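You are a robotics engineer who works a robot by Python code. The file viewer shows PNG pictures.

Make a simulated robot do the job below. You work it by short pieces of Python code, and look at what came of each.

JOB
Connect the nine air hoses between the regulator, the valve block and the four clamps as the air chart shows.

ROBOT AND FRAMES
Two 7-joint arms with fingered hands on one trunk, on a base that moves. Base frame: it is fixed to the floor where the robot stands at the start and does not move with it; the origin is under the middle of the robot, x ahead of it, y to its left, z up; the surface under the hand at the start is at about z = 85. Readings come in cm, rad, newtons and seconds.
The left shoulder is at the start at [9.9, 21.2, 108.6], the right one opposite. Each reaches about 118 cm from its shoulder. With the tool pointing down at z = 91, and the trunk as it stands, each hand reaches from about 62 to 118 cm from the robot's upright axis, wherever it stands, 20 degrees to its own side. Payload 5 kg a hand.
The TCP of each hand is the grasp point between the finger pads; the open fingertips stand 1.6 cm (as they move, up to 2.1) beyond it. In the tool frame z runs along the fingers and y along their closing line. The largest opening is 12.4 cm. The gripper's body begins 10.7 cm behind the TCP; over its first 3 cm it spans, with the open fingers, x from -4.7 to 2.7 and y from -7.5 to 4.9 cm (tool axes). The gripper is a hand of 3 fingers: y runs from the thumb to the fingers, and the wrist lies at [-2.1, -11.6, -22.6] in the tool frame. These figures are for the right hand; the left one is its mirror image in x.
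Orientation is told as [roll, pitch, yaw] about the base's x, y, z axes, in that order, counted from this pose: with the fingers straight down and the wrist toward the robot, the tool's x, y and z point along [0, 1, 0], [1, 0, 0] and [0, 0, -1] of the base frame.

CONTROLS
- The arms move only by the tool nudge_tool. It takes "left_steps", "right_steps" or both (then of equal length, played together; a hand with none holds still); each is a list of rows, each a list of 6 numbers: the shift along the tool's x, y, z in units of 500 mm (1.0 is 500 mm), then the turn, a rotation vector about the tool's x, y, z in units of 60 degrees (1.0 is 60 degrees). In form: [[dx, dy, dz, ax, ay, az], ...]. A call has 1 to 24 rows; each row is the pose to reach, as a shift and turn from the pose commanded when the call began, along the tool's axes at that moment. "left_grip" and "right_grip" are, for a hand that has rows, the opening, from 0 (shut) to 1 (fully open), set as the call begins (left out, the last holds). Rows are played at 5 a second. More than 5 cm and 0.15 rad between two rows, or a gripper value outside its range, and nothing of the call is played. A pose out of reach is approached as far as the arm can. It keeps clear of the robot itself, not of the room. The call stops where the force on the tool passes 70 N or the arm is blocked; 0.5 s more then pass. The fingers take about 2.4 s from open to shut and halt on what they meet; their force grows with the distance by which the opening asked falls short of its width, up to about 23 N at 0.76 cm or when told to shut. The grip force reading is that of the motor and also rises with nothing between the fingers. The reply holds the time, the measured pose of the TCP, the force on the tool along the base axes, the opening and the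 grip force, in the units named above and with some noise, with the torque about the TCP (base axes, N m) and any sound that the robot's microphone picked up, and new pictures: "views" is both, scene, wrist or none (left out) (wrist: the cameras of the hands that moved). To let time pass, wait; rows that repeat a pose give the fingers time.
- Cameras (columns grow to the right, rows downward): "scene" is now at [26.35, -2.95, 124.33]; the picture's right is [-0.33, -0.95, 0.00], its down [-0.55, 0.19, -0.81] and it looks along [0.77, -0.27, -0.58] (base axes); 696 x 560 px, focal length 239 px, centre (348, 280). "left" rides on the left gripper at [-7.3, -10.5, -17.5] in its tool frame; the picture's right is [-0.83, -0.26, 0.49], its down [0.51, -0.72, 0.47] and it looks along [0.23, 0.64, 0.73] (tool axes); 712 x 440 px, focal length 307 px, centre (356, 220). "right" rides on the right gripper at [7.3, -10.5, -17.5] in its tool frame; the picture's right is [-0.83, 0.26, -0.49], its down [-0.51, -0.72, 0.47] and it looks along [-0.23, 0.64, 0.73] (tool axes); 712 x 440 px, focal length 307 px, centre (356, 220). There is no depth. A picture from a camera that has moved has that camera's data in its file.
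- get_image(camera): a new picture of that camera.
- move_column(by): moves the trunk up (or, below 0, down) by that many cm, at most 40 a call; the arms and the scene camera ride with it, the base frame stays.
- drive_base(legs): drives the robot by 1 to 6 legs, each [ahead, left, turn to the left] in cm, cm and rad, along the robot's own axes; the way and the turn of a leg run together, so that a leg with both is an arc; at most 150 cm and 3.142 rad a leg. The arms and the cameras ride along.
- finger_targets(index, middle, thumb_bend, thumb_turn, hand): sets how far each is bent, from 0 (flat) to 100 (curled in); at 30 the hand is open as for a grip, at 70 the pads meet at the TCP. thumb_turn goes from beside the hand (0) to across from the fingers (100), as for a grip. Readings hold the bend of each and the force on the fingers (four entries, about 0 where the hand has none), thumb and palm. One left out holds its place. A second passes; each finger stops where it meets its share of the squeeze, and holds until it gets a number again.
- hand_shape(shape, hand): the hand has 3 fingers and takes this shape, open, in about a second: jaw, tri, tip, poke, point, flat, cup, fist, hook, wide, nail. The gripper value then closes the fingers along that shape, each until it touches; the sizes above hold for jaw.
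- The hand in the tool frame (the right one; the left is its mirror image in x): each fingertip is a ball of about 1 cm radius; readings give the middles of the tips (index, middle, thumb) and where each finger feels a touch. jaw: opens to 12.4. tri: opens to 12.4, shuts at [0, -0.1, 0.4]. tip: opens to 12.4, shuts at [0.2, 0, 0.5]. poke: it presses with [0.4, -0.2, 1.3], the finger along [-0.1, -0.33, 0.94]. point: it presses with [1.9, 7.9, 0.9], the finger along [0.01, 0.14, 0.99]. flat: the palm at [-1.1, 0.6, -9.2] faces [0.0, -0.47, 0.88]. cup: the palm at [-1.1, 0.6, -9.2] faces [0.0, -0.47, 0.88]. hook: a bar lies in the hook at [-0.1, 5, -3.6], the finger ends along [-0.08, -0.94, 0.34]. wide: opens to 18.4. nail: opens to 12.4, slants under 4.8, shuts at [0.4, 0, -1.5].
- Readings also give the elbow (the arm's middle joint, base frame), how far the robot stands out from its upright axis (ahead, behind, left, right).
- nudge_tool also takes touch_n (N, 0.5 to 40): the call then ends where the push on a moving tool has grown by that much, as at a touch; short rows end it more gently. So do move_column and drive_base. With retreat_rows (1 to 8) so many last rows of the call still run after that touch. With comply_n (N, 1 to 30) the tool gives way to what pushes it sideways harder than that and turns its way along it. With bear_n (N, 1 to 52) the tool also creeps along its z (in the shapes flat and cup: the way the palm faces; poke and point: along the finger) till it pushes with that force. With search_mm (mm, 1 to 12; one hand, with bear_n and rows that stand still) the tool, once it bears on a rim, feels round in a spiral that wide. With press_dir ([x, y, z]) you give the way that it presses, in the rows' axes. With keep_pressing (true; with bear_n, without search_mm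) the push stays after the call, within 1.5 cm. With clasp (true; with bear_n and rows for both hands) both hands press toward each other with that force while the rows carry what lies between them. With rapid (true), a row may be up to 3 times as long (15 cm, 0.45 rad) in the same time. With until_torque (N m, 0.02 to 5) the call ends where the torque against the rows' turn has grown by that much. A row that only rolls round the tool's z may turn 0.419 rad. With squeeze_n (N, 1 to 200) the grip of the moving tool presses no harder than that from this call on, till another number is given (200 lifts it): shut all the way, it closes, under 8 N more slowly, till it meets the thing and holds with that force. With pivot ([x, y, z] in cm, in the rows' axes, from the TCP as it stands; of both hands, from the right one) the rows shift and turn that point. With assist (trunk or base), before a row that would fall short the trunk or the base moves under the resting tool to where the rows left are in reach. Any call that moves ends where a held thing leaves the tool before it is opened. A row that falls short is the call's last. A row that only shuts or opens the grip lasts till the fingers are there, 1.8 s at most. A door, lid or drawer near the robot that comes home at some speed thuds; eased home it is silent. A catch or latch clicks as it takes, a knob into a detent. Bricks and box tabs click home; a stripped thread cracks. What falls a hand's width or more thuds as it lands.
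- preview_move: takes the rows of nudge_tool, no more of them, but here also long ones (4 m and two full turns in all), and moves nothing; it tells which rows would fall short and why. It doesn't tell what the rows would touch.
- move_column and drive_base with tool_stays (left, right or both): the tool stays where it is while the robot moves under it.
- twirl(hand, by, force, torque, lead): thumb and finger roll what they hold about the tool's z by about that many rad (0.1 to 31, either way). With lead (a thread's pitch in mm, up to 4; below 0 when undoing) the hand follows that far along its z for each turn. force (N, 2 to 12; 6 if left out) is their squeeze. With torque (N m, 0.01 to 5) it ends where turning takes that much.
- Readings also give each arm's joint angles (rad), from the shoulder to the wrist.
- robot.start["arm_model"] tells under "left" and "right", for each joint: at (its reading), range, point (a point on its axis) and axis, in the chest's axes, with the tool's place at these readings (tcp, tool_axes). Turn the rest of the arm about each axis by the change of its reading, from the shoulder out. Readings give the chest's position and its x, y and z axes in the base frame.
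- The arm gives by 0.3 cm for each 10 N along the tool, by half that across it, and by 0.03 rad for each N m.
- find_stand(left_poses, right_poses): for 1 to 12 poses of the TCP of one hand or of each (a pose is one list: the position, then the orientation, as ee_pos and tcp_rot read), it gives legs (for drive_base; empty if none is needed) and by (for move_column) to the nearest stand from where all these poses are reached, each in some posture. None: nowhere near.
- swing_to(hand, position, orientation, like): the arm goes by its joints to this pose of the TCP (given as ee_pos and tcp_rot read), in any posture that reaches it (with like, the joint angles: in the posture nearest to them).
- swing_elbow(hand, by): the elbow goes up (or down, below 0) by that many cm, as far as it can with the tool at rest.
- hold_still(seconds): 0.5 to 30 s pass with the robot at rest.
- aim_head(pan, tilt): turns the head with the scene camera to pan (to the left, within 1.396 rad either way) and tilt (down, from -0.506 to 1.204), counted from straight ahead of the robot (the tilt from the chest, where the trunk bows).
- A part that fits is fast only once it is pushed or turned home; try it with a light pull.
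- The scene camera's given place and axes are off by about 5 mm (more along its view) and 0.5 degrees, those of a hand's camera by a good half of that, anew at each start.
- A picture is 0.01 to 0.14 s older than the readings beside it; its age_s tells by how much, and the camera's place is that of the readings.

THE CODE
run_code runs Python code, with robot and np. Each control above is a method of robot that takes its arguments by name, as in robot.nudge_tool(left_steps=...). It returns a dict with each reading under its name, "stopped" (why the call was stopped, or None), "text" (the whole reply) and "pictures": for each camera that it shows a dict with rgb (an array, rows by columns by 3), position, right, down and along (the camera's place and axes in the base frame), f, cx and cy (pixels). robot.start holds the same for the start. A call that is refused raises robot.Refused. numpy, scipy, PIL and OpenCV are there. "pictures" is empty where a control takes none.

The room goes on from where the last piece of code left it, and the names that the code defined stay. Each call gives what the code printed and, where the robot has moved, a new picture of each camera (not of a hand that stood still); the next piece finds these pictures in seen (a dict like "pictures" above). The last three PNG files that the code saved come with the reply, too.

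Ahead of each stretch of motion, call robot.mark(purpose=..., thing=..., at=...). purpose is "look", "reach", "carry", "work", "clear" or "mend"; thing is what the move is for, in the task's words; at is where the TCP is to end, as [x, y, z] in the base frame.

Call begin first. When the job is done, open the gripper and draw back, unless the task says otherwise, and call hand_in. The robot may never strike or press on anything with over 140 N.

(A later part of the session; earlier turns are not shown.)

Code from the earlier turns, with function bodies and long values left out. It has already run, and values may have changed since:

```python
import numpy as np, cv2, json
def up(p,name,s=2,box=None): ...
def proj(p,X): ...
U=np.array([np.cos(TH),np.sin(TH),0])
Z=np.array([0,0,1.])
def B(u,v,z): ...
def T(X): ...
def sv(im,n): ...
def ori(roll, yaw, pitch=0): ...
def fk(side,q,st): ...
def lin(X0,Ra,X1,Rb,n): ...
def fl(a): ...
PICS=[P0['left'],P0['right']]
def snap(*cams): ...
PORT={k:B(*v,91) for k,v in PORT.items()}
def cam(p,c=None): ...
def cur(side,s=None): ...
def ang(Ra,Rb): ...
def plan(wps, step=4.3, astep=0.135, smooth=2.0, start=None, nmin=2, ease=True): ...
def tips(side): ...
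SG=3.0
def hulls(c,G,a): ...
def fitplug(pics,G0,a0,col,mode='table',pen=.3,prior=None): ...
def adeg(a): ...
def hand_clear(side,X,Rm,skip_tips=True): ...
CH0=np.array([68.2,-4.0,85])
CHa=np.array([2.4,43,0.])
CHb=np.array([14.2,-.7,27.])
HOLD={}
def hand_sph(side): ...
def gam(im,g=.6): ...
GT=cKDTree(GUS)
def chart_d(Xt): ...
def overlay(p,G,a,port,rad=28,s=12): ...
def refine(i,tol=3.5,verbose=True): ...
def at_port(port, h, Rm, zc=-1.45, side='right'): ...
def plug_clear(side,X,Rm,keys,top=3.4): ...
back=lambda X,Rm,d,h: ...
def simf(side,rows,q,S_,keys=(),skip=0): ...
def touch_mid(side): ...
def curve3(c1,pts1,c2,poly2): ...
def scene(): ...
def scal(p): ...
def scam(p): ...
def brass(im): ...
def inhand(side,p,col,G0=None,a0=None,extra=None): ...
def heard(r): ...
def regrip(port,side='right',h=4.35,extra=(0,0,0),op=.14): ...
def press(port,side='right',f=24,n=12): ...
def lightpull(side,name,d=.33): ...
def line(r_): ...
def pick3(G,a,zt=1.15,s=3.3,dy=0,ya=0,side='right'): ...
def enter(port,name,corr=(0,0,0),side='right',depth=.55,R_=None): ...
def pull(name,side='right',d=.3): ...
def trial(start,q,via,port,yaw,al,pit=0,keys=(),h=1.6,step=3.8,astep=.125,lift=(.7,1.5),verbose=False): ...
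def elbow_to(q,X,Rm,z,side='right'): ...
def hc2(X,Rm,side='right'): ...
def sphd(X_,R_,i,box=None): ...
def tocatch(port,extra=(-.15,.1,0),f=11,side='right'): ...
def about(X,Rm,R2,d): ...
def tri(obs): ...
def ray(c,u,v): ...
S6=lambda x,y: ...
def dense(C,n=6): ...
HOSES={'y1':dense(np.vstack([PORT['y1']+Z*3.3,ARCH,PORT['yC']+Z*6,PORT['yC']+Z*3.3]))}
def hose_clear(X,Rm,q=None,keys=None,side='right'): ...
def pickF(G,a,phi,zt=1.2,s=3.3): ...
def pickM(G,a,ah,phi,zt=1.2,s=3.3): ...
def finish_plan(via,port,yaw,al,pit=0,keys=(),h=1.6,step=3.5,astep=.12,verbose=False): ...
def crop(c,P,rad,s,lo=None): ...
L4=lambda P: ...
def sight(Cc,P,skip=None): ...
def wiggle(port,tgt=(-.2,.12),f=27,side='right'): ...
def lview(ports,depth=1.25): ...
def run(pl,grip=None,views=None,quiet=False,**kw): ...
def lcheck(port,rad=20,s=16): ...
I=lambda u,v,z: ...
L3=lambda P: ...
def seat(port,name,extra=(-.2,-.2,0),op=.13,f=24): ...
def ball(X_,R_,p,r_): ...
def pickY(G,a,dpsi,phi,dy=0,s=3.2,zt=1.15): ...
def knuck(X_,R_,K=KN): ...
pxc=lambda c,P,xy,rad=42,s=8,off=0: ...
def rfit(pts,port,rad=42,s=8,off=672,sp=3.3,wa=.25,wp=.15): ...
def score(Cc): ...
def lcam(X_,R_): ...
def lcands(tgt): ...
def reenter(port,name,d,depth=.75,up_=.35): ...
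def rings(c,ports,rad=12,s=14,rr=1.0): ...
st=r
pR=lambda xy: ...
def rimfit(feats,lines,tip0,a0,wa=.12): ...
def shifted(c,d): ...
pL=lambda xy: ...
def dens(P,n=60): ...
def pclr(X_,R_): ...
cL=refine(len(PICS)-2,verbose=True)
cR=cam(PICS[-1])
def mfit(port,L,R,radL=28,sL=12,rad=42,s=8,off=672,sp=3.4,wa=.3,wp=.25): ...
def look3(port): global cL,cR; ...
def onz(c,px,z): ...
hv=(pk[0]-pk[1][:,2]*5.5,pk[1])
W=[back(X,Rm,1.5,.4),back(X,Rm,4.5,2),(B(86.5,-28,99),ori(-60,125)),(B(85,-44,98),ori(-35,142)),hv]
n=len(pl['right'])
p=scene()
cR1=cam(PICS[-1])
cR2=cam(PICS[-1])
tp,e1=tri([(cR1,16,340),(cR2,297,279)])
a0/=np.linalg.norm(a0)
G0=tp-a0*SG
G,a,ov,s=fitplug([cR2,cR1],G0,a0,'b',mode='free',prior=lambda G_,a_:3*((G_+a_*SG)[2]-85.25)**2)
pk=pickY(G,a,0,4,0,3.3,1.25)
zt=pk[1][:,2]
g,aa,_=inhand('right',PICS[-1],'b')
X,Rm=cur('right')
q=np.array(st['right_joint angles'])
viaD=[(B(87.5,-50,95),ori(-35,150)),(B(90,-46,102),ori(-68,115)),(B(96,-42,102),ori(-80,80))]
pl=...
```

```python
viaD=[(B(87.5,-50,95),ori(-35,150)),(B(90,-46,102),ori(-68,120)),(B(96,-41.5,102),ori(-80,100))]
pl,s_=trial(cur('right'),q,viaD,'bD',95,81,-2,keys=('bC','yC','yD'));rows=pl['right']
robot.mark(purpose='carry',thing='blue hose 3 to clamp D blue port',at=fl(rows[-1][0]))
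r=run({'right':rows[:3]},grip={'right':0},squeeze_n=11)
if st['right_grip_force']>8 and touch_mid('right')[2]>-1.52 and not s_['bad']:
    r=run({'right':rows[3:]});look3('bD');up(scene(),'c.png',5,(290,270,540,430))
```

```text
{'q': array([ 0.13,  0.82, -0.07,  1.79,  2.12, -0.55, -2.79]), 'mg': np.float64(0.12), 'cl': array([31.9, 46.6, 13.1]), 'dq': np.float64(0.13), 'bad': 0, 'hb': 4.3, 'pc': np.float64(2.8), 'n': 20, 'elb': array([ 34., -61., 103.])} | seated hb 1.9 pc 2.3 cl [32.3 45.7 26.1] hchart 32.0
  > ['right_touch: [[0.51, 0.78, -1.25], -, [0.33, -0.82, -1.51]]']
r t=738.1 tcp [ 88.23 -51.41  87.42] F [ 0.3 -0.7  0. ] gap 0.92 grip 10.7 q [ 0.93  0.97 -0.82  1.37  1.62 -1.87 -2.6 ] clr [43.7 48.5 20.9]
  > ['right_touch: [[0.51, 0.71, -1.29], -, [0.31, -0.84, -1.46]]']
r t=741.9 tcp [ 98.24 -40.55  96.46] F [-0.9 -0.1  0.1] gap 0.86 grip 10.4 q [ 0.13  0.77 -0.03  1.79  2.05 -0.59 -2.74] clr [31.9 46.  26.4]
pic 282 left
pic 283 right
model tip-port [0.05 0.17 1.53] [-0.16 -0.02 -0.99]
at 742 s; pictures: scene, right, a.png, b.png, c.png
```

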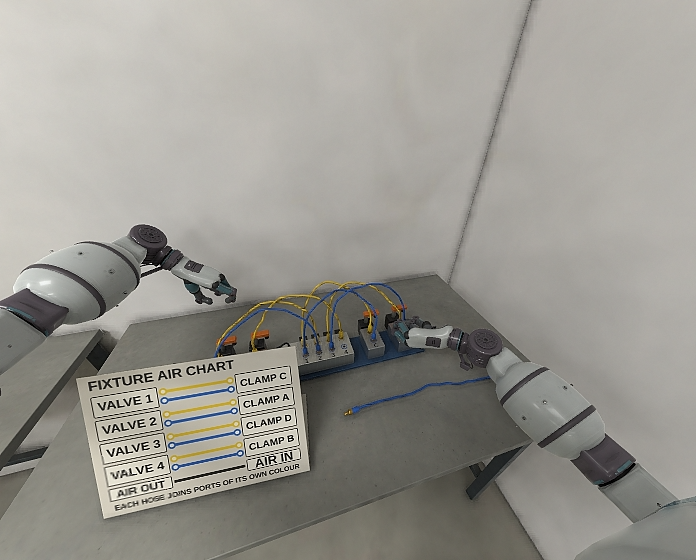

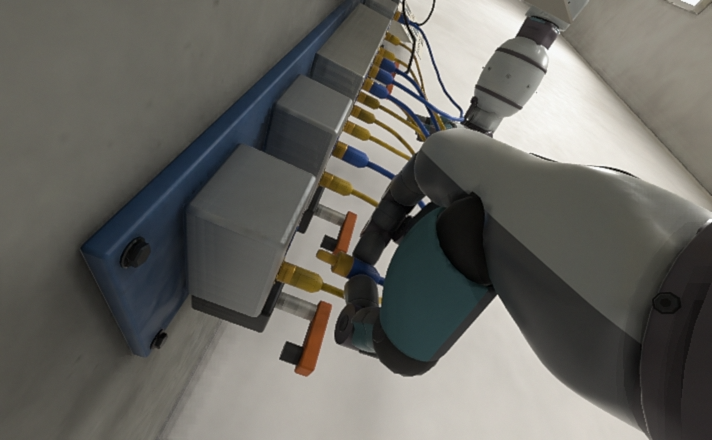

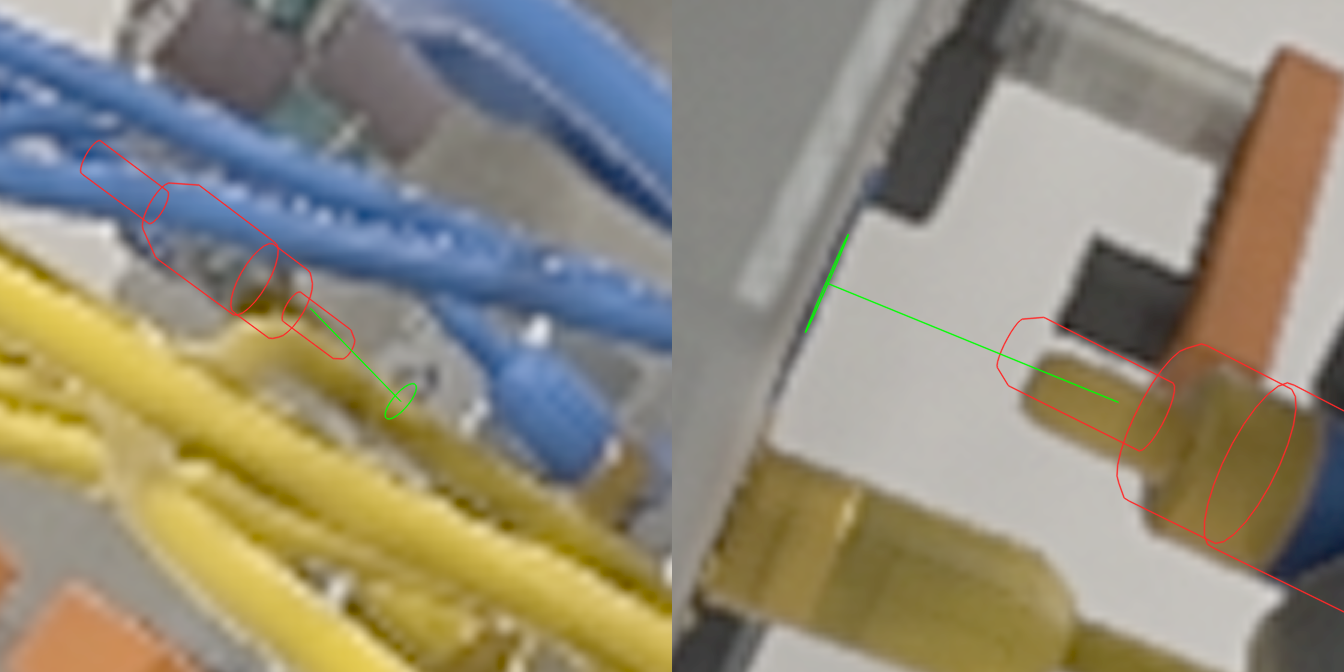

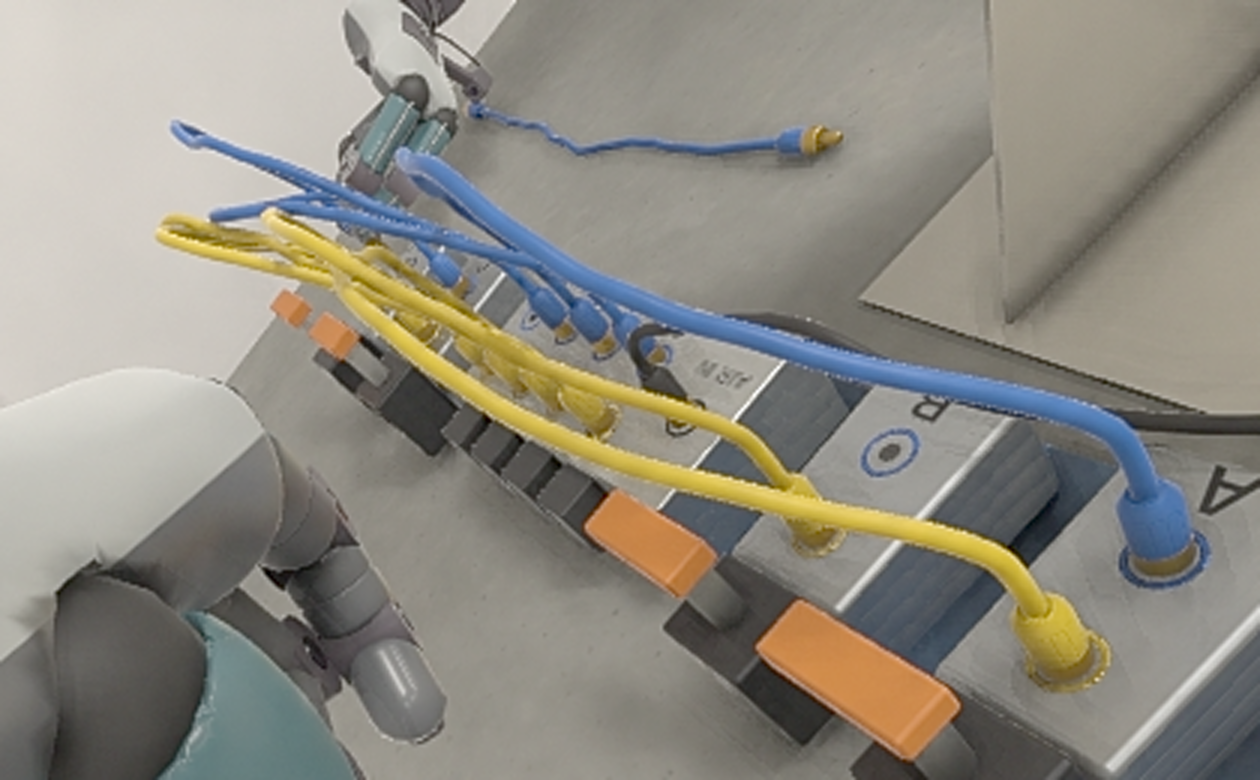

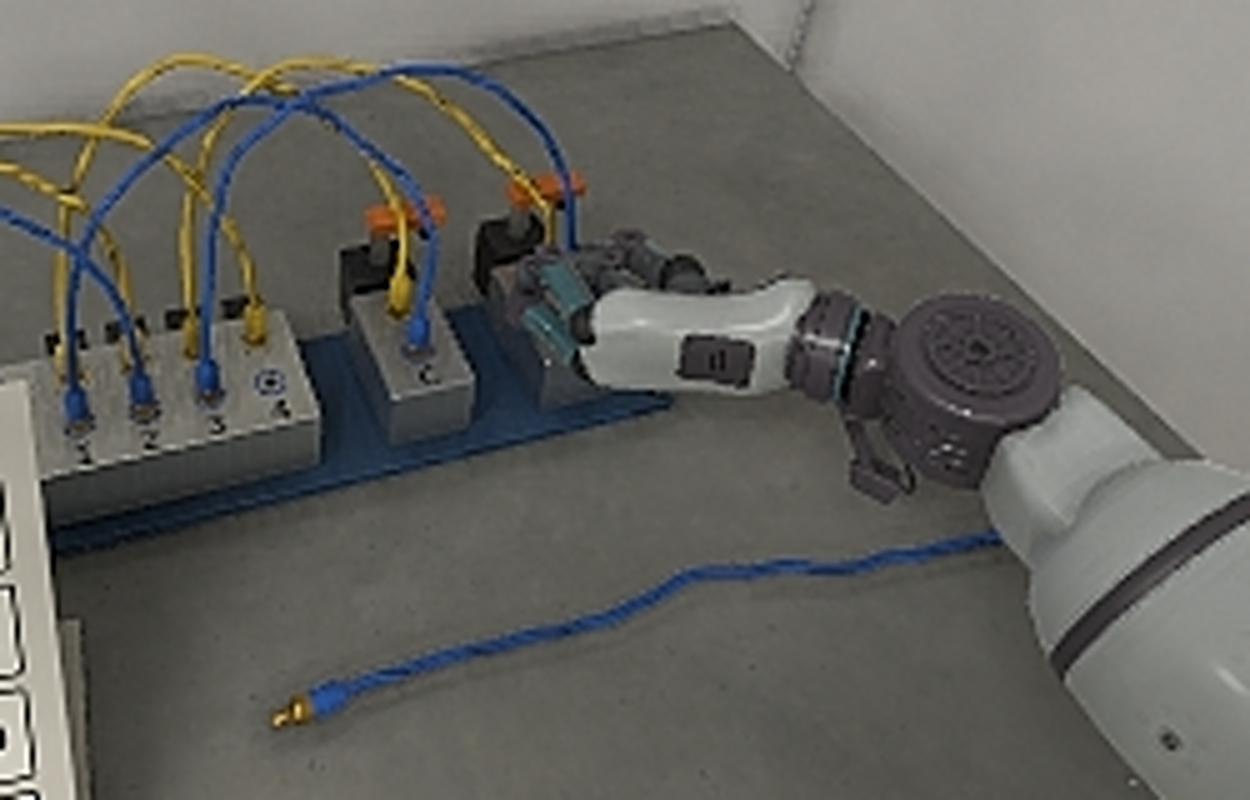

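```python
mfit('bD',[],[((1037,381),0),((1165,443),1.3),((1228,472),1.85)],wa=.15,wp=.25)
X,Rm=cur('right');g,aa=HOLD['right'];tip=X+Rm@(g+aa*SG)
refine(282,verbose=True)
ct=proj(cL,tip);s=18;x0,y0=ct-[22,20];im=gam(cv2.warpAffine(cL['rgb'],np.array([[1/s,0,x0],[0,1/s,y0]]),(60*s,44*s),flags=cv2.INTER_CUBIC|cv2.WARP_INVERSE_MAP),.7);im2=im.copy()
for G_,a_ in[(X+Rm@g,Rm@aa),(PORT['bC']+Z*(SG-1.3),-Z)]:
    for n_,hl in hulls(cL,G_,a_): cv2.polylines(im2,[np.round((hl-[x0,y0])*s*16).astype(np.int32)],True,(255,40,40),1,cv2.LINE_AA,4)
sv(im,'b.png');sv(im2,'c.png')
```

```text
cost 2.4 tool tip [ 3.86 -0.68 -1.3 ] a [ 0.99 -0.11 -0.05]
tip-port [-0.09 -0.18  1.78] [-0.2  -0.09 -0.98]
refine 282 [ 0.2   0.1  -0.14 -0.23 -0.04  0.09] [('bB', [-0.0, 0.0])]
at 742 s; pictures: a.png, b.png, c.png
```

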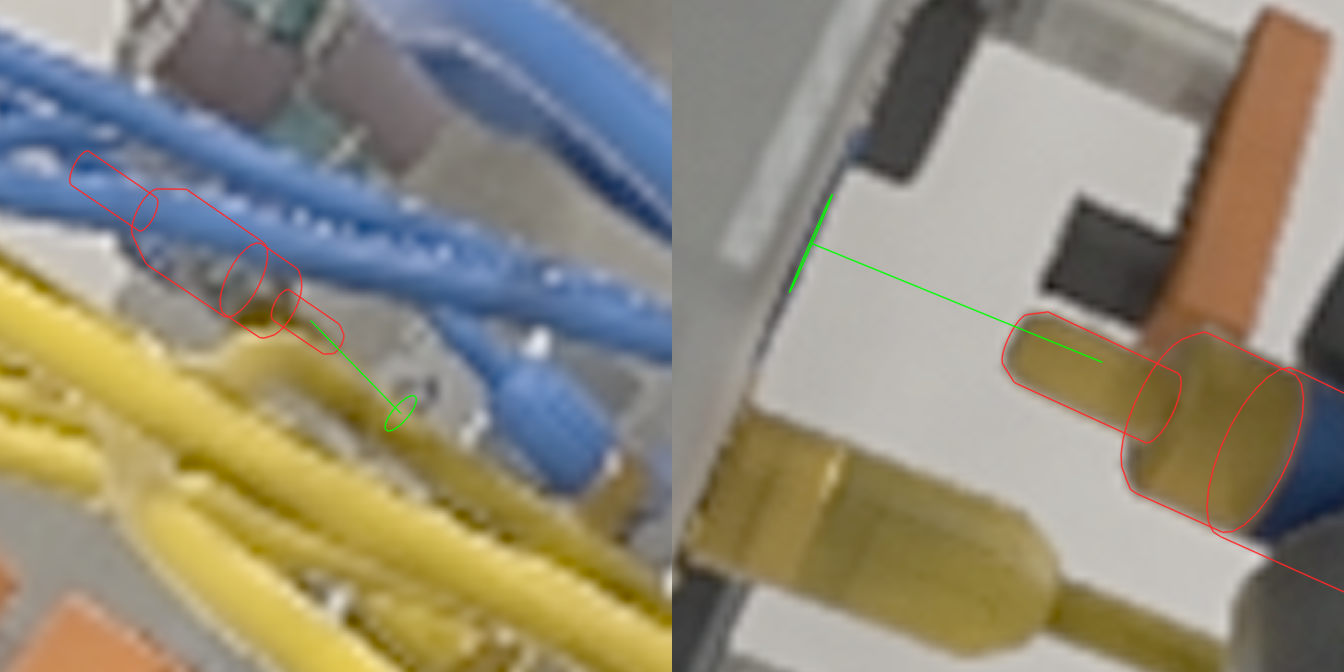

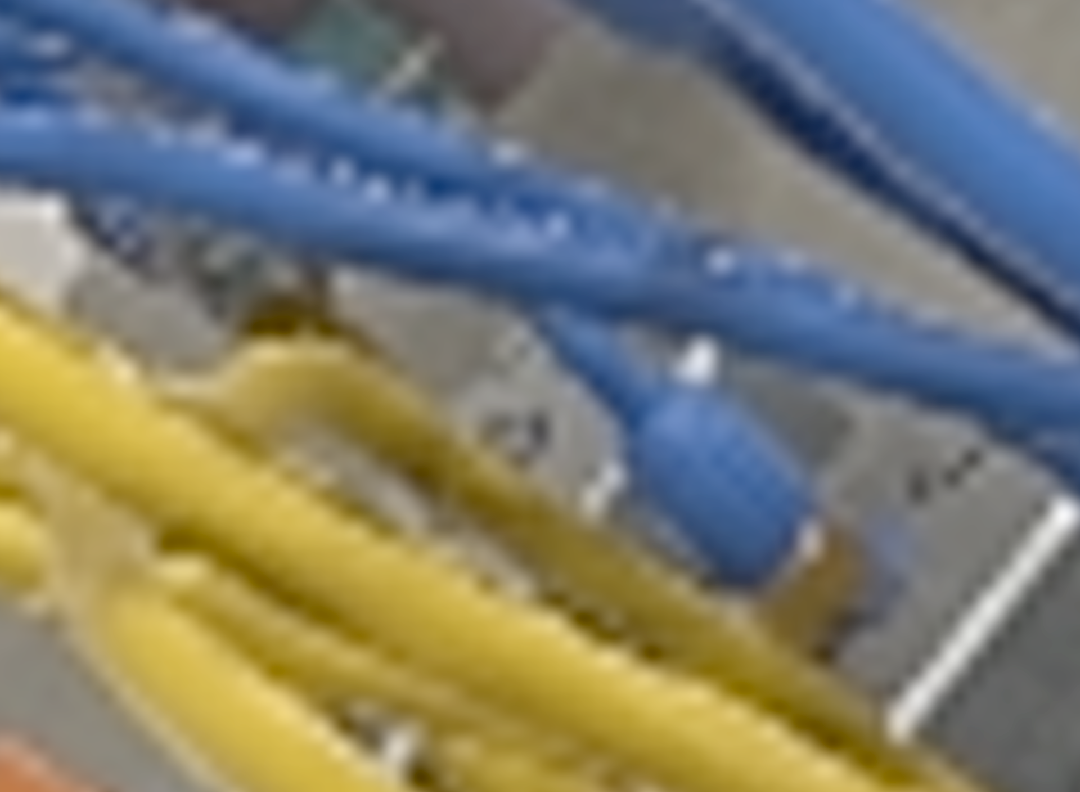

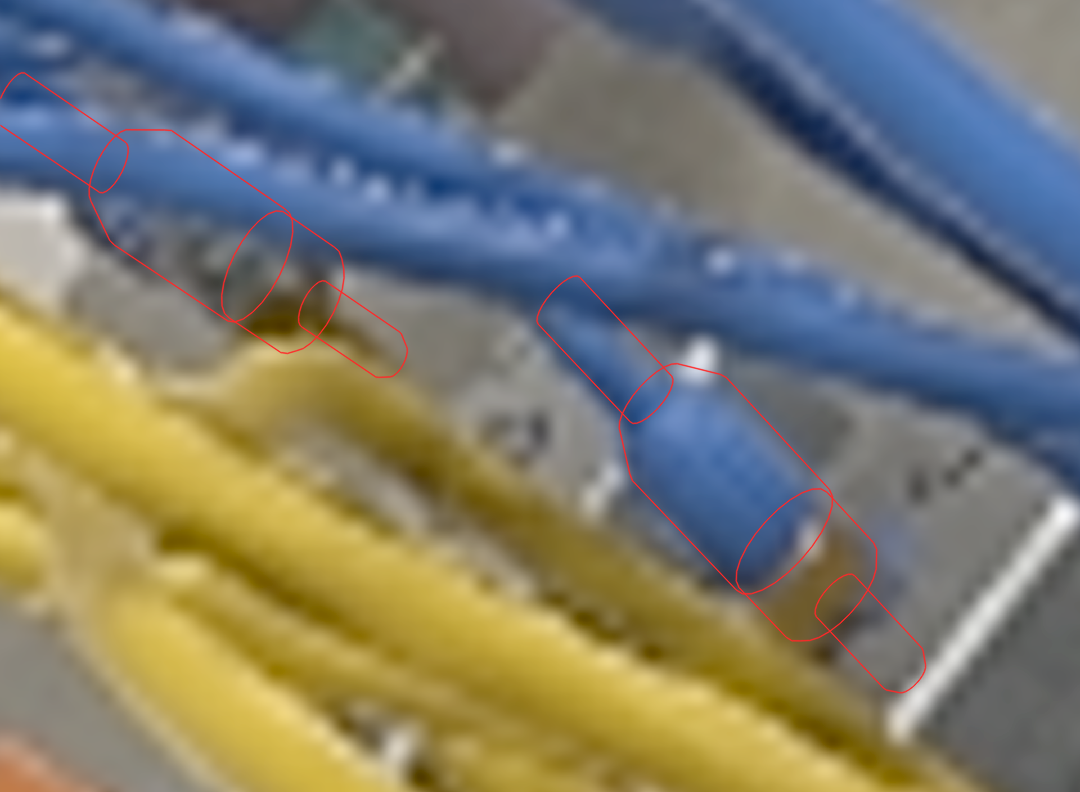

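```python
ray=tip-cR['position'];ray/=np.linalg.norm(ray);D=ray*.28/(ray@U);print(T(D))
HOLD['right']=(g+Rm.T@D,aa)
R2=ori(-84,95,-5);g,aa=HOLD['right'];X2=at_port('bD',2.45,R2,-1.3)[0];print(T(R2@aa),hand_clear('right',X2,R2),sphd(X2,R2,17),sphd(X2,R2,9),simf('right',[(X2,R2)],np.array(st['right_joint angles']),st,('yD','bC')))
d=enter('bD','blue hose 3 into clamp D blue port',corr=(.02,.0,0),depth=.7,R_=R2)
if d[2]>-.25: look3('bD')
else:
    tocatch('bD',extra=(-.25,-.08,0),f=11)
    snap('right');sv(crop(cam(PICS[-1]),PORT['bD']+Z*1,50,7),'b.png')
```

```text
[0.28 0.21 0.02]
[-0.15 -0.04 -0.99] (1.0, 17, 16) 1.0091002302542846 1.4484150048822095 {'q': array([ 0.11,  0.64,  0.04,  1.72,  2.1 , -0.69, -2.88]), 'mg': np.float64(0.12), 'cl': array([32.6, 44.9, 28.9]), 'dq': np.float64(0.14), 'bad': 0, 'hb': 1.0, 'pc': np.float64(2.7), 'n': 1, 'elb': array([ 32., -55.,  98.])}
STOPPED: stopped in row 7 (right hand): the force on the tool changed by as much as was asked; the commanded pose now lies on the row's line, as far along as the tool got
  > ['right_touch: [[0.51, 0.77, -1.27], -, [0.3, -0.8, -1.48]]']
r t=744.1 tcp [ 97.84 -40.8   94.31] F [ 0.8 -0.2  2.3] gap 0.88 grip 10.5 q [ 0.12  0.63  0.06  1.73  2.06 -0.7  -2.85] clr [32.6 44.8 29.1]
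  tip-port [-0.04 -0.04 -0.43]
lever by [-0.09 -0.29  0.  ]
  > ['right_mean force: [0.36, 1.48, 7.42]', 'right_touch: [[0.46, 0.79, -1.38], -, [0.27, -0.67, -1.5]]']
r t=745.9 tcp [ 97.7  -41.13  93.94] F [0.3 1.3 9.8] gap 0.78 grip 18.0 q [ 0.12  0.62  0.07  1.72  2.07 -0.72 -2.86] clr [32.9 44.9 29. ]
right tips [ 0.64  1.42 -1.37] [ 0.33 -1.39 -1.72] world [ 96.14 -39.8   93.58] [ 96.08 -42.65  93.67] ff [15.4, 0.0, 0.0, 0.1, 13.3, 0.1]
pinch-port [-0.26 -0.12  2.68] F [0.32 1.26 9.8 ] acts at [ 96.43 -40.66  94.3 ] []
pic 284 right
at 746 s; pictures: scene, right, b.png
```

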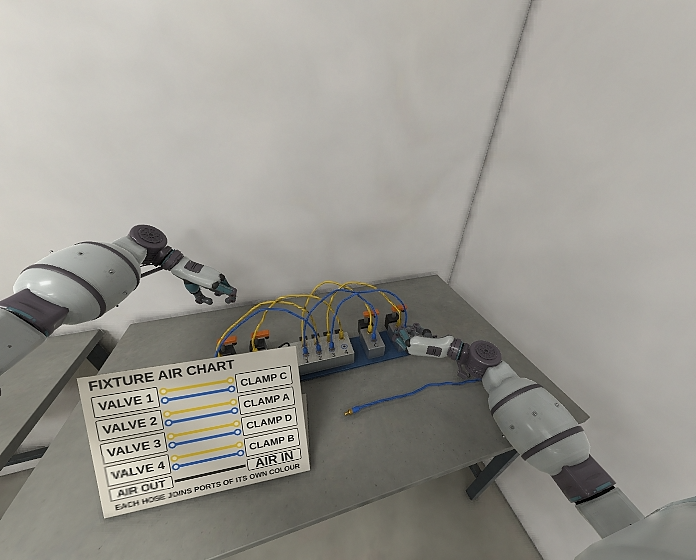

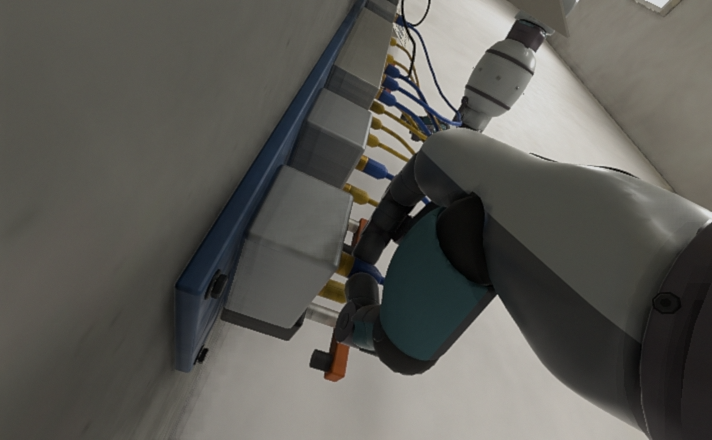

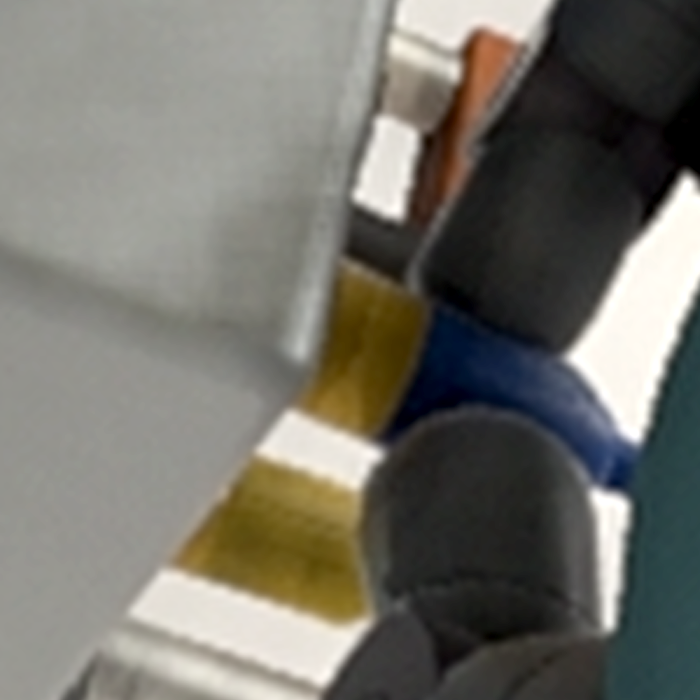

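```python
ok=seat('bD','blue hose 3 at clamp D',extra=(-.15,-.15,0),f=24)
snap('right');sv(crop(cam(PICS[-1]),PORT['bD']+Z*1,50,7),'b.png')
```

```text
r t=747.4 tcp [ 97.89 -40.8   95.78] F [-0.2 -0.4 -0.4] gap 1.71 grip 0.0 q [ 0.12  0.64  0.07  1.76  2.05 -0.7  -2.81] clr [32.4 45.1 28.8]
  > ['right_mean force: [-1.7, 1.07, 23.23]', 'right_touch: [[0.9, 0.48, -1.28], -, [0.64, -0.6, -1.38]]', 'heard: snap']
r t=751.1 tcp [ 97.81 -40.78  94.91] F [-2.2  0.8 23. ] gap 0.02 grip 19.7 q [ 0.12  0.62  0.07  1.74  2.05 -0.71 -2.83] clr [32.4 44.7 29.2]
right tips [ 0.59  0.96 -1.36] [ 0.07 -1.26 -1.68] world [ 96.31 -39.91  94.56] [ 96.25 -42.19  94.91] ff [18.8, 0.0, 0.1, 0.0, 10.4, 0.0]
pinch-port [-0.08  0.15  3.23]
True F [-2.2   0.78 23.  ] acts at [ 96.53 -40.58  94.3 ]
STOPPED: stopped in row 4 (right hand): the force on the tool changed by as much as was asked; the commanded pose now lies on the row's line, as far along as the tool got
  > ['right_touch: [[1.06, 0.18, -1.39], -, [0.98, -0.79, -1.44]]']
r t=753.4 tcp [ 97.85 -40.77  95.34] F [-0.5  0.7  0.2] gap 0.02 grip 20.6 q [ 0.12  0.62  0.07  1.75  2.04 -0.71 -2.82] clr [32.3 44.7 29.2]
pull [] None
pic 285 right
at 753 s; pictures: scene, right, b.png
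```

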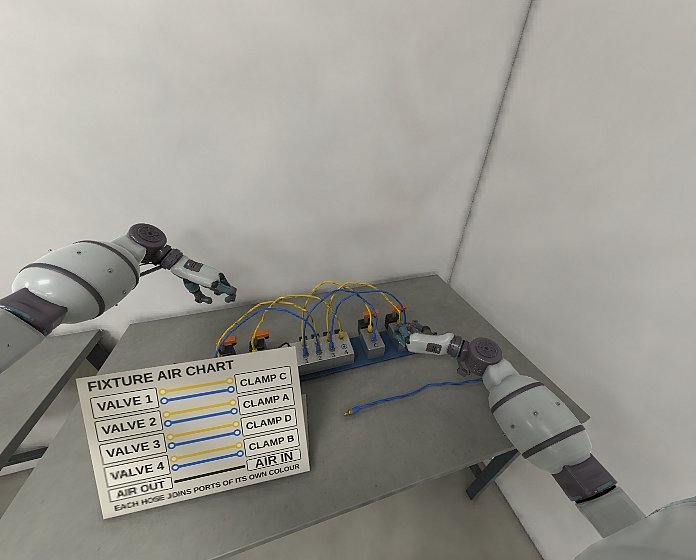

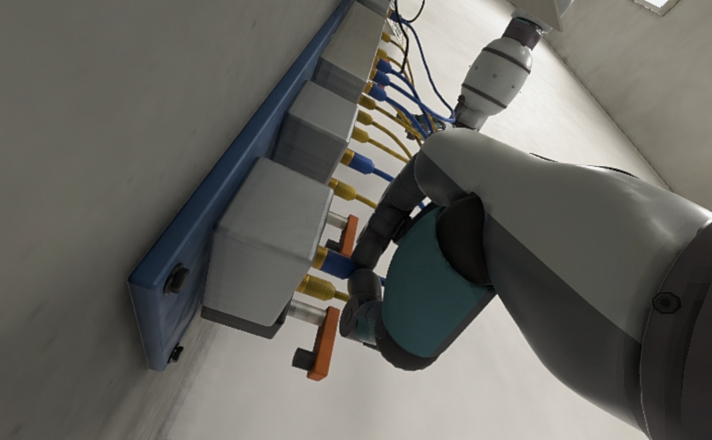

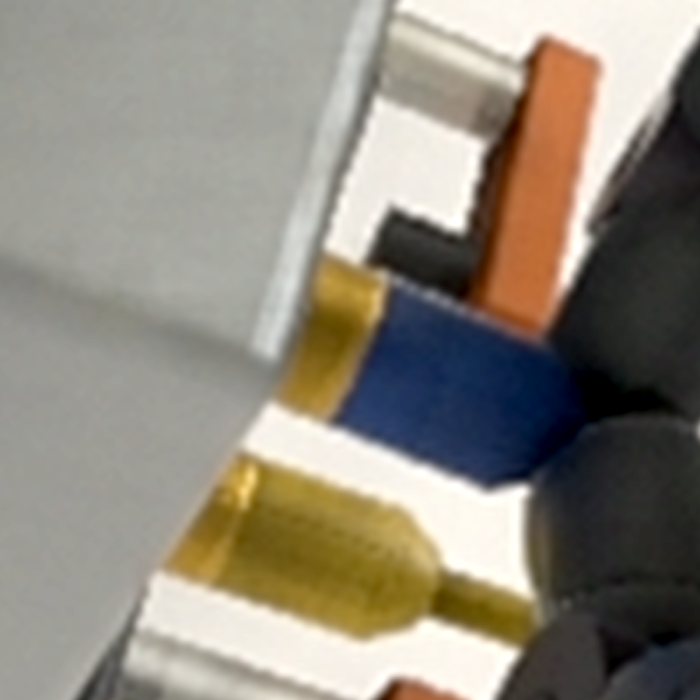

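```python
snap('left');cL=refine(len(PICS)-1,verbose=True);p=scene();sc=scam(p)
def ovl(c,box,s,curves,name):
    im=cv2.resize(np.ascontiguousarray(gam(c['rgb'])[box[1]:box[3],box[0]:box[2]]),None,fx=s,fy=s,interpolation=cv2.INTER_CUBIC)
    for P,col in curves:
        for x in (proj(c,P)-box[:2]+.5)*s: cv2.circle(im,(int(x[0]),int(x[1])),2,col,-1)
    sv(im,name)
cv=[(HOSES['k'],(255,0,0)),(HOSES['b2'],(0,255,0))]
ovl(cL,np.array([300,20,712,220]),3,cv,'a.png');ovl(sc,np.array([200,280,360,380]),7,cv,'b.png');ovl(cam(PICS[275]),np.array([280,80,460,260]),5,cv,'c.png')
```

```text
pic 286 left
refine 286 [ 0.27  0.57 -0.61 -0.75  0.25  0.35] [('bB', [0.0, 0.1])]
at 753 s; pictures: a.png, b.png, c.png
```

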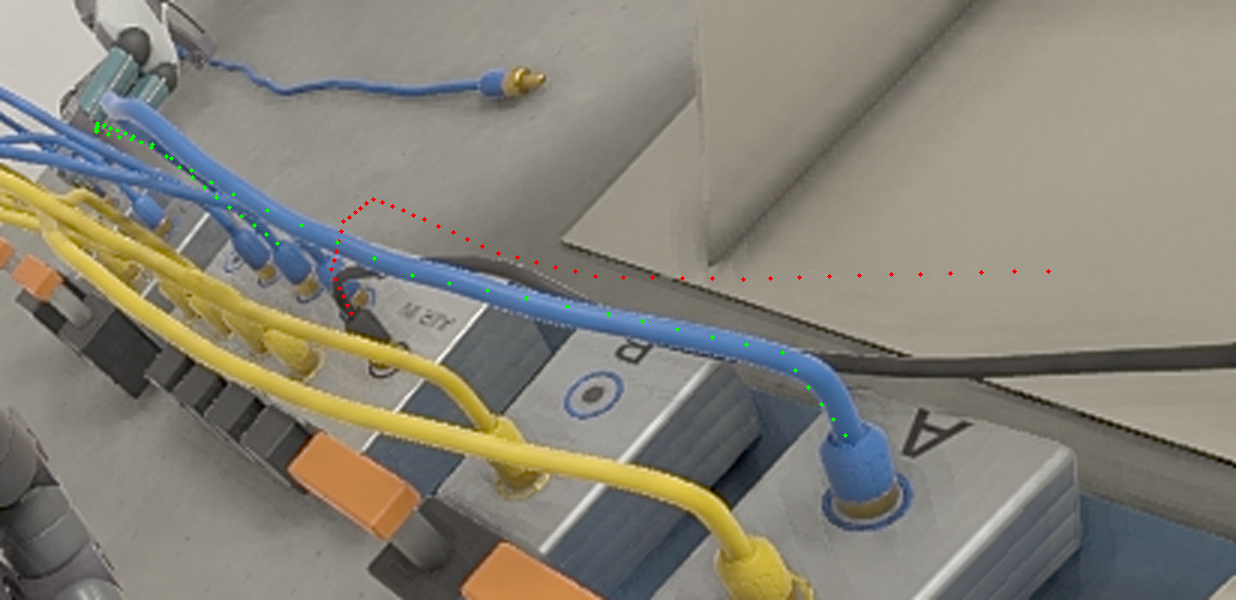

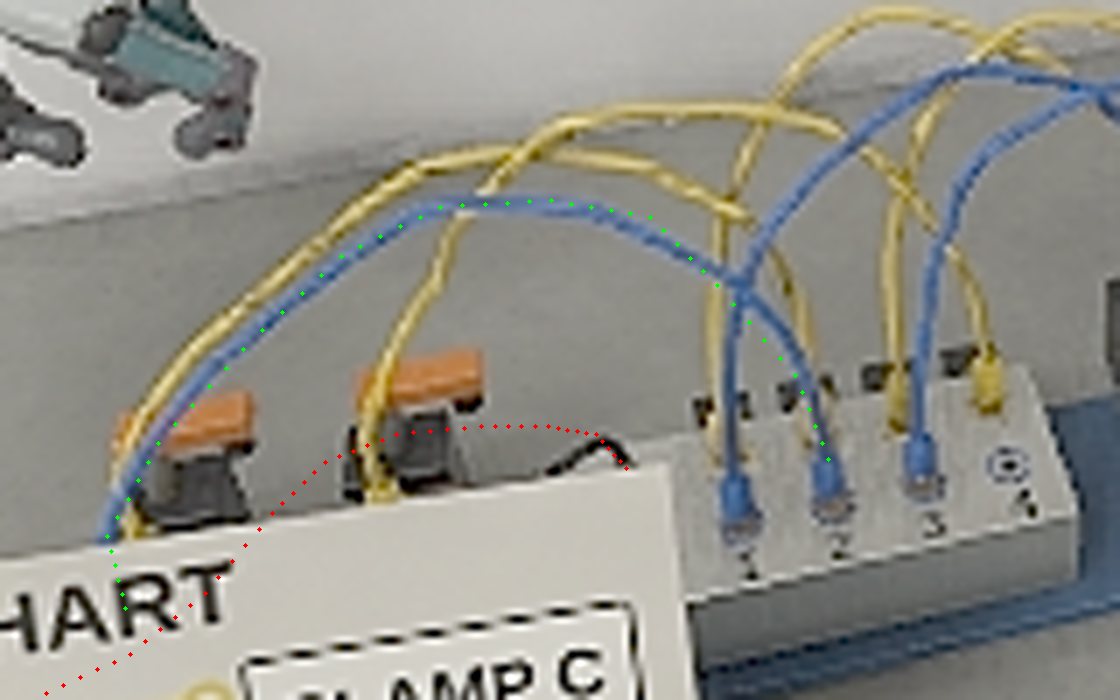

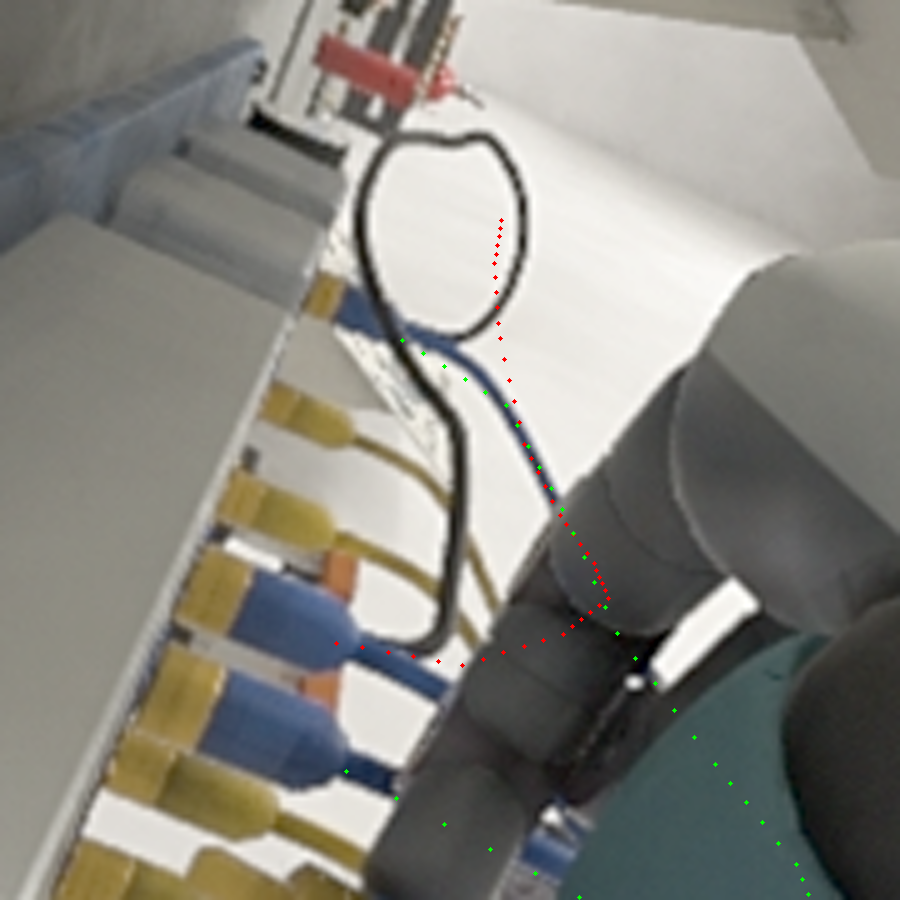

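```python
pLs=[np.array([300+x/3-.33,20+y/3-.33]) for x,y in [(338,290),(348,272),(400,264),(460,261),(520,275),(570,297),(840,365),(950,365),(1100,360),(1230,355)]]
pRs=[np.array([280+x/5-.4,80+y/5-.4]) for x,y in [(380,650),(420,652),(445,615),(458,540),(458,440),(430,390),(395,335),(368,270),(360,200),(378,152),(405,135)]]
Hk=curve3(cL,pLs,cam(PICS[275]),pRs)
HOSES['k']=dens(np.vstack([PORT['IN']+Z*3.2,Hk]),50)
HOSES['b3']=HOSES['y3']+U*np.interp(HOSES['y3'][:,2],[94,100,111],[-3.8,-4,-4])[:,None]
q0=np.array([0.97,0.36,-1.16,1.61,1.66,-0.43,-2.25])
for yaw in(108,116,124,130,136,142):
  for al in(66,73,80):
    R2=ori(-al,yaw,0);X3=at_port('bB',2.5,R2,-1.3)[0];s2=simf('right',lin(*fk('right',q0,st)[:2],X3,R2,5),q0,st,('yB','IN','b1','bA','y1'),skip=4)
    print(yaw,al,'hc',hc2(X3,R2),'th',round(sphd(X3,R2,9),1),'cam',round(sphd(X3,R2,17),1),s2['cl'][:2],'pc',s2['pc'],'k',hose_clear(X3,R2,keys=('k',)),'b',hose_clear(X3,R2,s2['q'],keys=('b1','b2','b3')),s2['q'][4:])
```

```text
[97.5 -3.  95.2] 1.2
[97.1 -1.8 96.2] 0.1
[96.1  0.8 96.3] 0.4
[95.   3.1 95.9] 0.1
[94.8  5.9 95.7] 0.1
[94.8  8.  95.2] 0.0
[92.5 15.  91.7] 0.3
[91.4 17.2 91.3] 0.1
[90.4 20.2 91.7] 0.2
[90.1 22.3 92. ] 8.1
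108 66 hc (1.9, 1, 5, 0.3) th 2.4 cam 7.4 [0.3 3.2] pc 2.3 k (-1.0, 1) b (5.2, 6) [ 0.71 -0.54 -1.35]
108 73 hc (1.7, 1, 5, 0.6) th 2.2 cam 5.2 [0.6 3.5] pc 2.4 k (-1.0, 1) b (5.5, 6) [ 0.71 -0.44 -1.5 ]
108 80 hc (1.5, 1, 5, 0.4) th 2.0 cam 3.1 [0.4 3.8] pc 2.4 k (-0.9, 1) b (5.8, 6) [ 0.77 -0.33 -1.68]
116 66 hc (1.9, 1, 5, 1.5) th 2.4 cam 6.9 [1.5 5.6] pc 2.1 k (-0.7, 10) b (5.8, 6) [ 1.03 -0.43 -1.54]
116 73 hc (1.7, 1, 5, 0.7) th 2.2 cam 5.2 [0.7 6.2] pc 2.1 k (-0.6, 1) b (6.2, 6) [ 1.07 -0.33 -1.7 ]
116 80 hc (1.5, 1, 5, 0.0) th 2.0 cam 3.1 [0.  6.7] pc 2.2 k (-0.6, 1) b (6.5, 6) [ 1.23 -0.2  -1.96]
124 66 hc (1.9, 1, 5, 1.3) th 2.3 cam 4.6 [1.3 7.8] pc 1.9 k (-1.4, 10) b (5.4, 12) [ 1.48 -0.4  -1.92]
124 73 hc (1.7, 1, 5, 0.4) th 2.2 cam 3.9 [0.4 8.5] pc 1.9 k (-0.9, 10) b (5.3, 14) [ 1.61 -0.35 -2.19]
124 80 hc (1.5, 1, 5, -0.3) th 2.0 cam 3.1 [-0.3  8.9] pc 2.0 k (-0.4, 10) b (5.4, 12) [ 1.78 -0.36 -2.52]
130 66 hc (1.9, 1, 5, 1.5) th 2.3 cam 2.9 [1.5 9.3] pc 1.7 k (-1.6, 10) b (4.3, 14) [ 1.71 -0.52 -2.19]
130 73 hc (1.7, 1, 5, 0.6) th 2.1 cam 2.0 [ 0.6 10. ] pc 1.8 k (-1.1, 10) b (4.0, 14) [ 1.81 -0.5  -2.42]
130 80 hc (1.5, 1, 5, -0.1) th 1.9 cam 1.7 [-0.1 10.6] pc 1.8 k (-0.5, 10) b (3.9, 14) [ 1.91 -0.52 -2.67]
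136 66 hc (1.9, 1, 5, 1.9) th 2.3 cam 1.5 [ 1.9 10.7] pc 1.6 k (-1.2, 10) b (2.6, 16) [ 1.84 -0.65 -2.36]
136 73 hc (1.7, 1, 5, 1.1) th 2.1 cam -0.0 [ 1.1 11.5] pc 1.6 k (-1.0, 10) b (2.1, 16) [ 1.92 -0.64 -2.56]
136 80 hc (1.5, 1, 5, 0.5) th 1.9 cam -0.4 [ 0.5 12.1] pc 1.6 k (-0.5, 10) b (1.8, 16) [ 1.98 -0.67 -2.76]
142 66 hc (1.9, 1, 5, 2.5) th 2.2 cam 1.1 [ 2.5 12.1] pc 1.4 k (-1.2, 11) b (0.7, 16) [ 1.93 -0.78 -2.48]
142 73 hc (1.7, 1, 5, 1.9) th 2.0 cam -1.0 [ 1.9 12.9] pc 1.2 k (-1.1, 11) b (-0.1, 16) [ 1.99 -0.78 -2.66]
142 80 hc (1.5, 1, 5, 1.3) th 1.8 cam -1.6 [ 1.3 13.4] pc 1.0 k (-0.6, 11) b (-0.6, 16) [ 2.04 -0.82 -2.83]
at 753 s; pictures: none, as the robot has not moved
```

```python
H=hand_sph('right')
def which(X_,R_):
    C=T(X_+H[:,:3]@R_.T);d=chart_d(C)-H[:,3];i=d.argmin();return round(d[i],1),int(i),C[i].round(0).tolist(),GT.data[GT.query(C[i])[1]].round(0).tolist()
print(H.round(1).tolist());print(CH0,CHa,CHb)
res=[]
for yaw in(112,118,124,130,136,140):
  for al in(54,60,66,72):
    for pit in(-12,-6,0,6,12):
        R2=ori(-al,yaw,pit);X3=at_port('bB',2.5,R2,-1.3)[0];X4=X3+Z*2.4
        w=min(which(X3,R2),which(X4,R2));res.append((w[0],yaw,al,pit,w[1:],hc2(X3,R2)[0],round(sphd(X3,R2,9),1),round(sphd(X3,R2,17),1),round(plug_clear('right',X3,R2,('yB','IN','b1','bA')),1),hose_clear(X3,R2,keys=('b1','b2','b3'))[0]))
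res.sort(reverse=True)
for al in(54,60,66,72):
    for x in [x for x in res if x[2]==al and x[7]>1.2 and x[6]>1.3 and x[5]>1 and x[8]>.7][:5]: print(x)
```

```text
[[0.5, 1.5, -1.4, 0.9], [0.5, 2.9, -2.8, 1.1], [0.5, 5.3, -4.5, 1.2], [0.5, 5.4, -6.5, 1.2], [0.5, 5.0, -9.0, 1.9], [-2.0, 5.0, -9.0, 2.0], [-2.0, 4.0, -4.0, 1.3], [-1.3, -0.4, -5.6, 1.0], [0.3, -1.7, -1.7, 0.9], [0.1, -4.1, -3.3, 1.4], [0.0, -4.9, -6.0, 1.6], [0.0, -4.0, -9.0, 2.6], [-0.8, -4.0, -12.0, 3.5], [-0.8, 1.5, -12.0, 3.5], [-2.1, -6.0, -15.5, 3.3], [-2.1, -8.3, -18.2, 3.3], [-2.1, -11.6, -22.6, 4.7], [7.3, -10.5, -17.5, 1.6], [3.0, -9.5, -17.8, 1.0]]
[68.2 -4.  85. ] [ 2.4 43.   0. ] [14.2 -0.7 27. ]
(np.float64(4.8), 140, 54, -12, (13, [91.0, 2.0, 101.0], [82.0, 2.0, 98.0]), 1.7, np.float64(1.7), np.float64(2.6), np.float64(1.4), -1.4)
(np.float64(4.4), 136, 54, -12, (13, [90.0, 2.0, 101.0], [82.0, 2.0, 98.0]), 1.8, np.float64(1.8), np.float64(2.6), np.float64(1.5), -0.4)
(np.float64(4.2), 140, 54, -6, (13, [90.0, 3.0, 101.0], [82.0, 2.0, 98.0]), 2.1, np.float64(2.1), np.float64(3.7), np.float64(1.4), -0.4)
(np.float64(3.9), 136, 54, -6, (13, [90.0, 3.0, 101.0], [82.0, 2.0, 98.0]), 2.2, np.float64(2.2), np.float64(3.8), np.float64(1.5), 0.7)
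(np.float64(3.9), 130, 54, -12, (13, [90.0, 3.0, 101.0], [82.0, 2.0, 100.0]), 1.8, np.float64(1.8), np.float64(3.4), np.float64(1.7), 1.3)
(np.float64(3.4), 140, 60, -6, (13, [90.0, 2.0, 100.0], [82.0, 2.0, 98.0]), 2.0, np.float64(2.0), np.float64(1.9), np.float64(1.4), 0.2)
(np.float64(3.0), 136, 60, -6, (13, [89.0, 3.0, 100.0], [82.0, 2.0, 98.0]), 2.0, np.float64(2.0), np.float64(2.1), np.float64(1.5), 1.3)
(np.float64(3.0), 130, 60, -12, (13, [89.0, 3.0, 100.0], [82.0, 2.0, 98.0]), 1.7, np.float64(1.7), np.float64(2.5), np.float64(1.7), 1.8)
(np.float64(2.9), 140, 60, 0, (13, [89.0, 3.0, 100.0], [82.0, 2.0, 98.0]), 2.0, np.float64(2.4), np.float64(3.0), np.float64(1.5), 1.2)
(np.float64(2.6), 130, 60, -6, (13, [89.0, 3.0, 100.0], [82.0, 2.0, 98.0]), 2.1, np.float64(2.1), np.float64(3.3), np.float64(1.7), 2.9)
(np.float64(2.2), 130, 66, -12, (13, [88.0, 2.0, 99.0], [82.0, 2.0, 98.0]), 1.6, np.float64(1.6), np.float64(2.1), np.float64(1.7), 1.9)
(np.float64(1.9), 136, 66, 0, (13, [88.0, 3.0, 99.0], [83.0, 2.0, 97.0]), 1.9, np.float64(2.3), np.float64(1.5), np.float64(1.6), 2.6)
(np.float64(1.8), 140, 66, 6, (13, [88.0, 2.0, 99.0], [83.0, 2.0, 97.0]), 1.5, np.float64(2.6), np.float64(2.2), np.float64(1.5), 1.9)
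(np.float64(1.8), 130, 66, -6, (13, [88.0, 3.0, 99.0], [82.0, 2.0, 98.0]), 1.9, np.float64(1.9), np.float64(2.4), np.float64(1.7), 3.2)
(np.float64(1.7), 124, 66, -12, (13, [88.0, 3.0, 99.0], [82.0, 2.0, 98.0]), 1.6, np.float64(1.6), np.float64(4.1), np.float64(1.9), 3.7)
(np.float64(1.3), 130, 72, -12, (13, [88.0, 2.0, 98.0], [83.0, 2.0, 97.0]), 1.4, np.float64(1.4), np.float64(2.3), np.float64(1.8), 2.3)
(np.float64(1.1), 112, 72, 0, (13, [86.0, 6.0, 98.0], [83.0, 2.0, 97.0]), 1.7, np.float64(2.2), np.float64(5.5), np.float64(2.2), 5.8)
(np.float64(1.0), 130, 72, -6, (13, [88.0, 3.0, 98.0], [83.0, 2.0, 97.0]), 1.8, np.float64(1.8), np.float64(2.1), np.float64(1.8), 3.2)
(np.float64(1.0), 112, 72, -6, (13, [86.0, 6.0, 98.0], [83.0, 2.0, 97.0]), 1.8, np.float64(1.8), np.float64(4.5), np.float64(2.2), 5.9)
(np.float64(0.9), 140, 72, 12, (13, [88.0, 2.0, 98.0], [83.0, 2.0, 97.0]), 1.1, np.float64(2.8), np.float64(1.5), np.float64(1.5), 1.7)
at 753 s; pictures: none, as the robot has not moved
```

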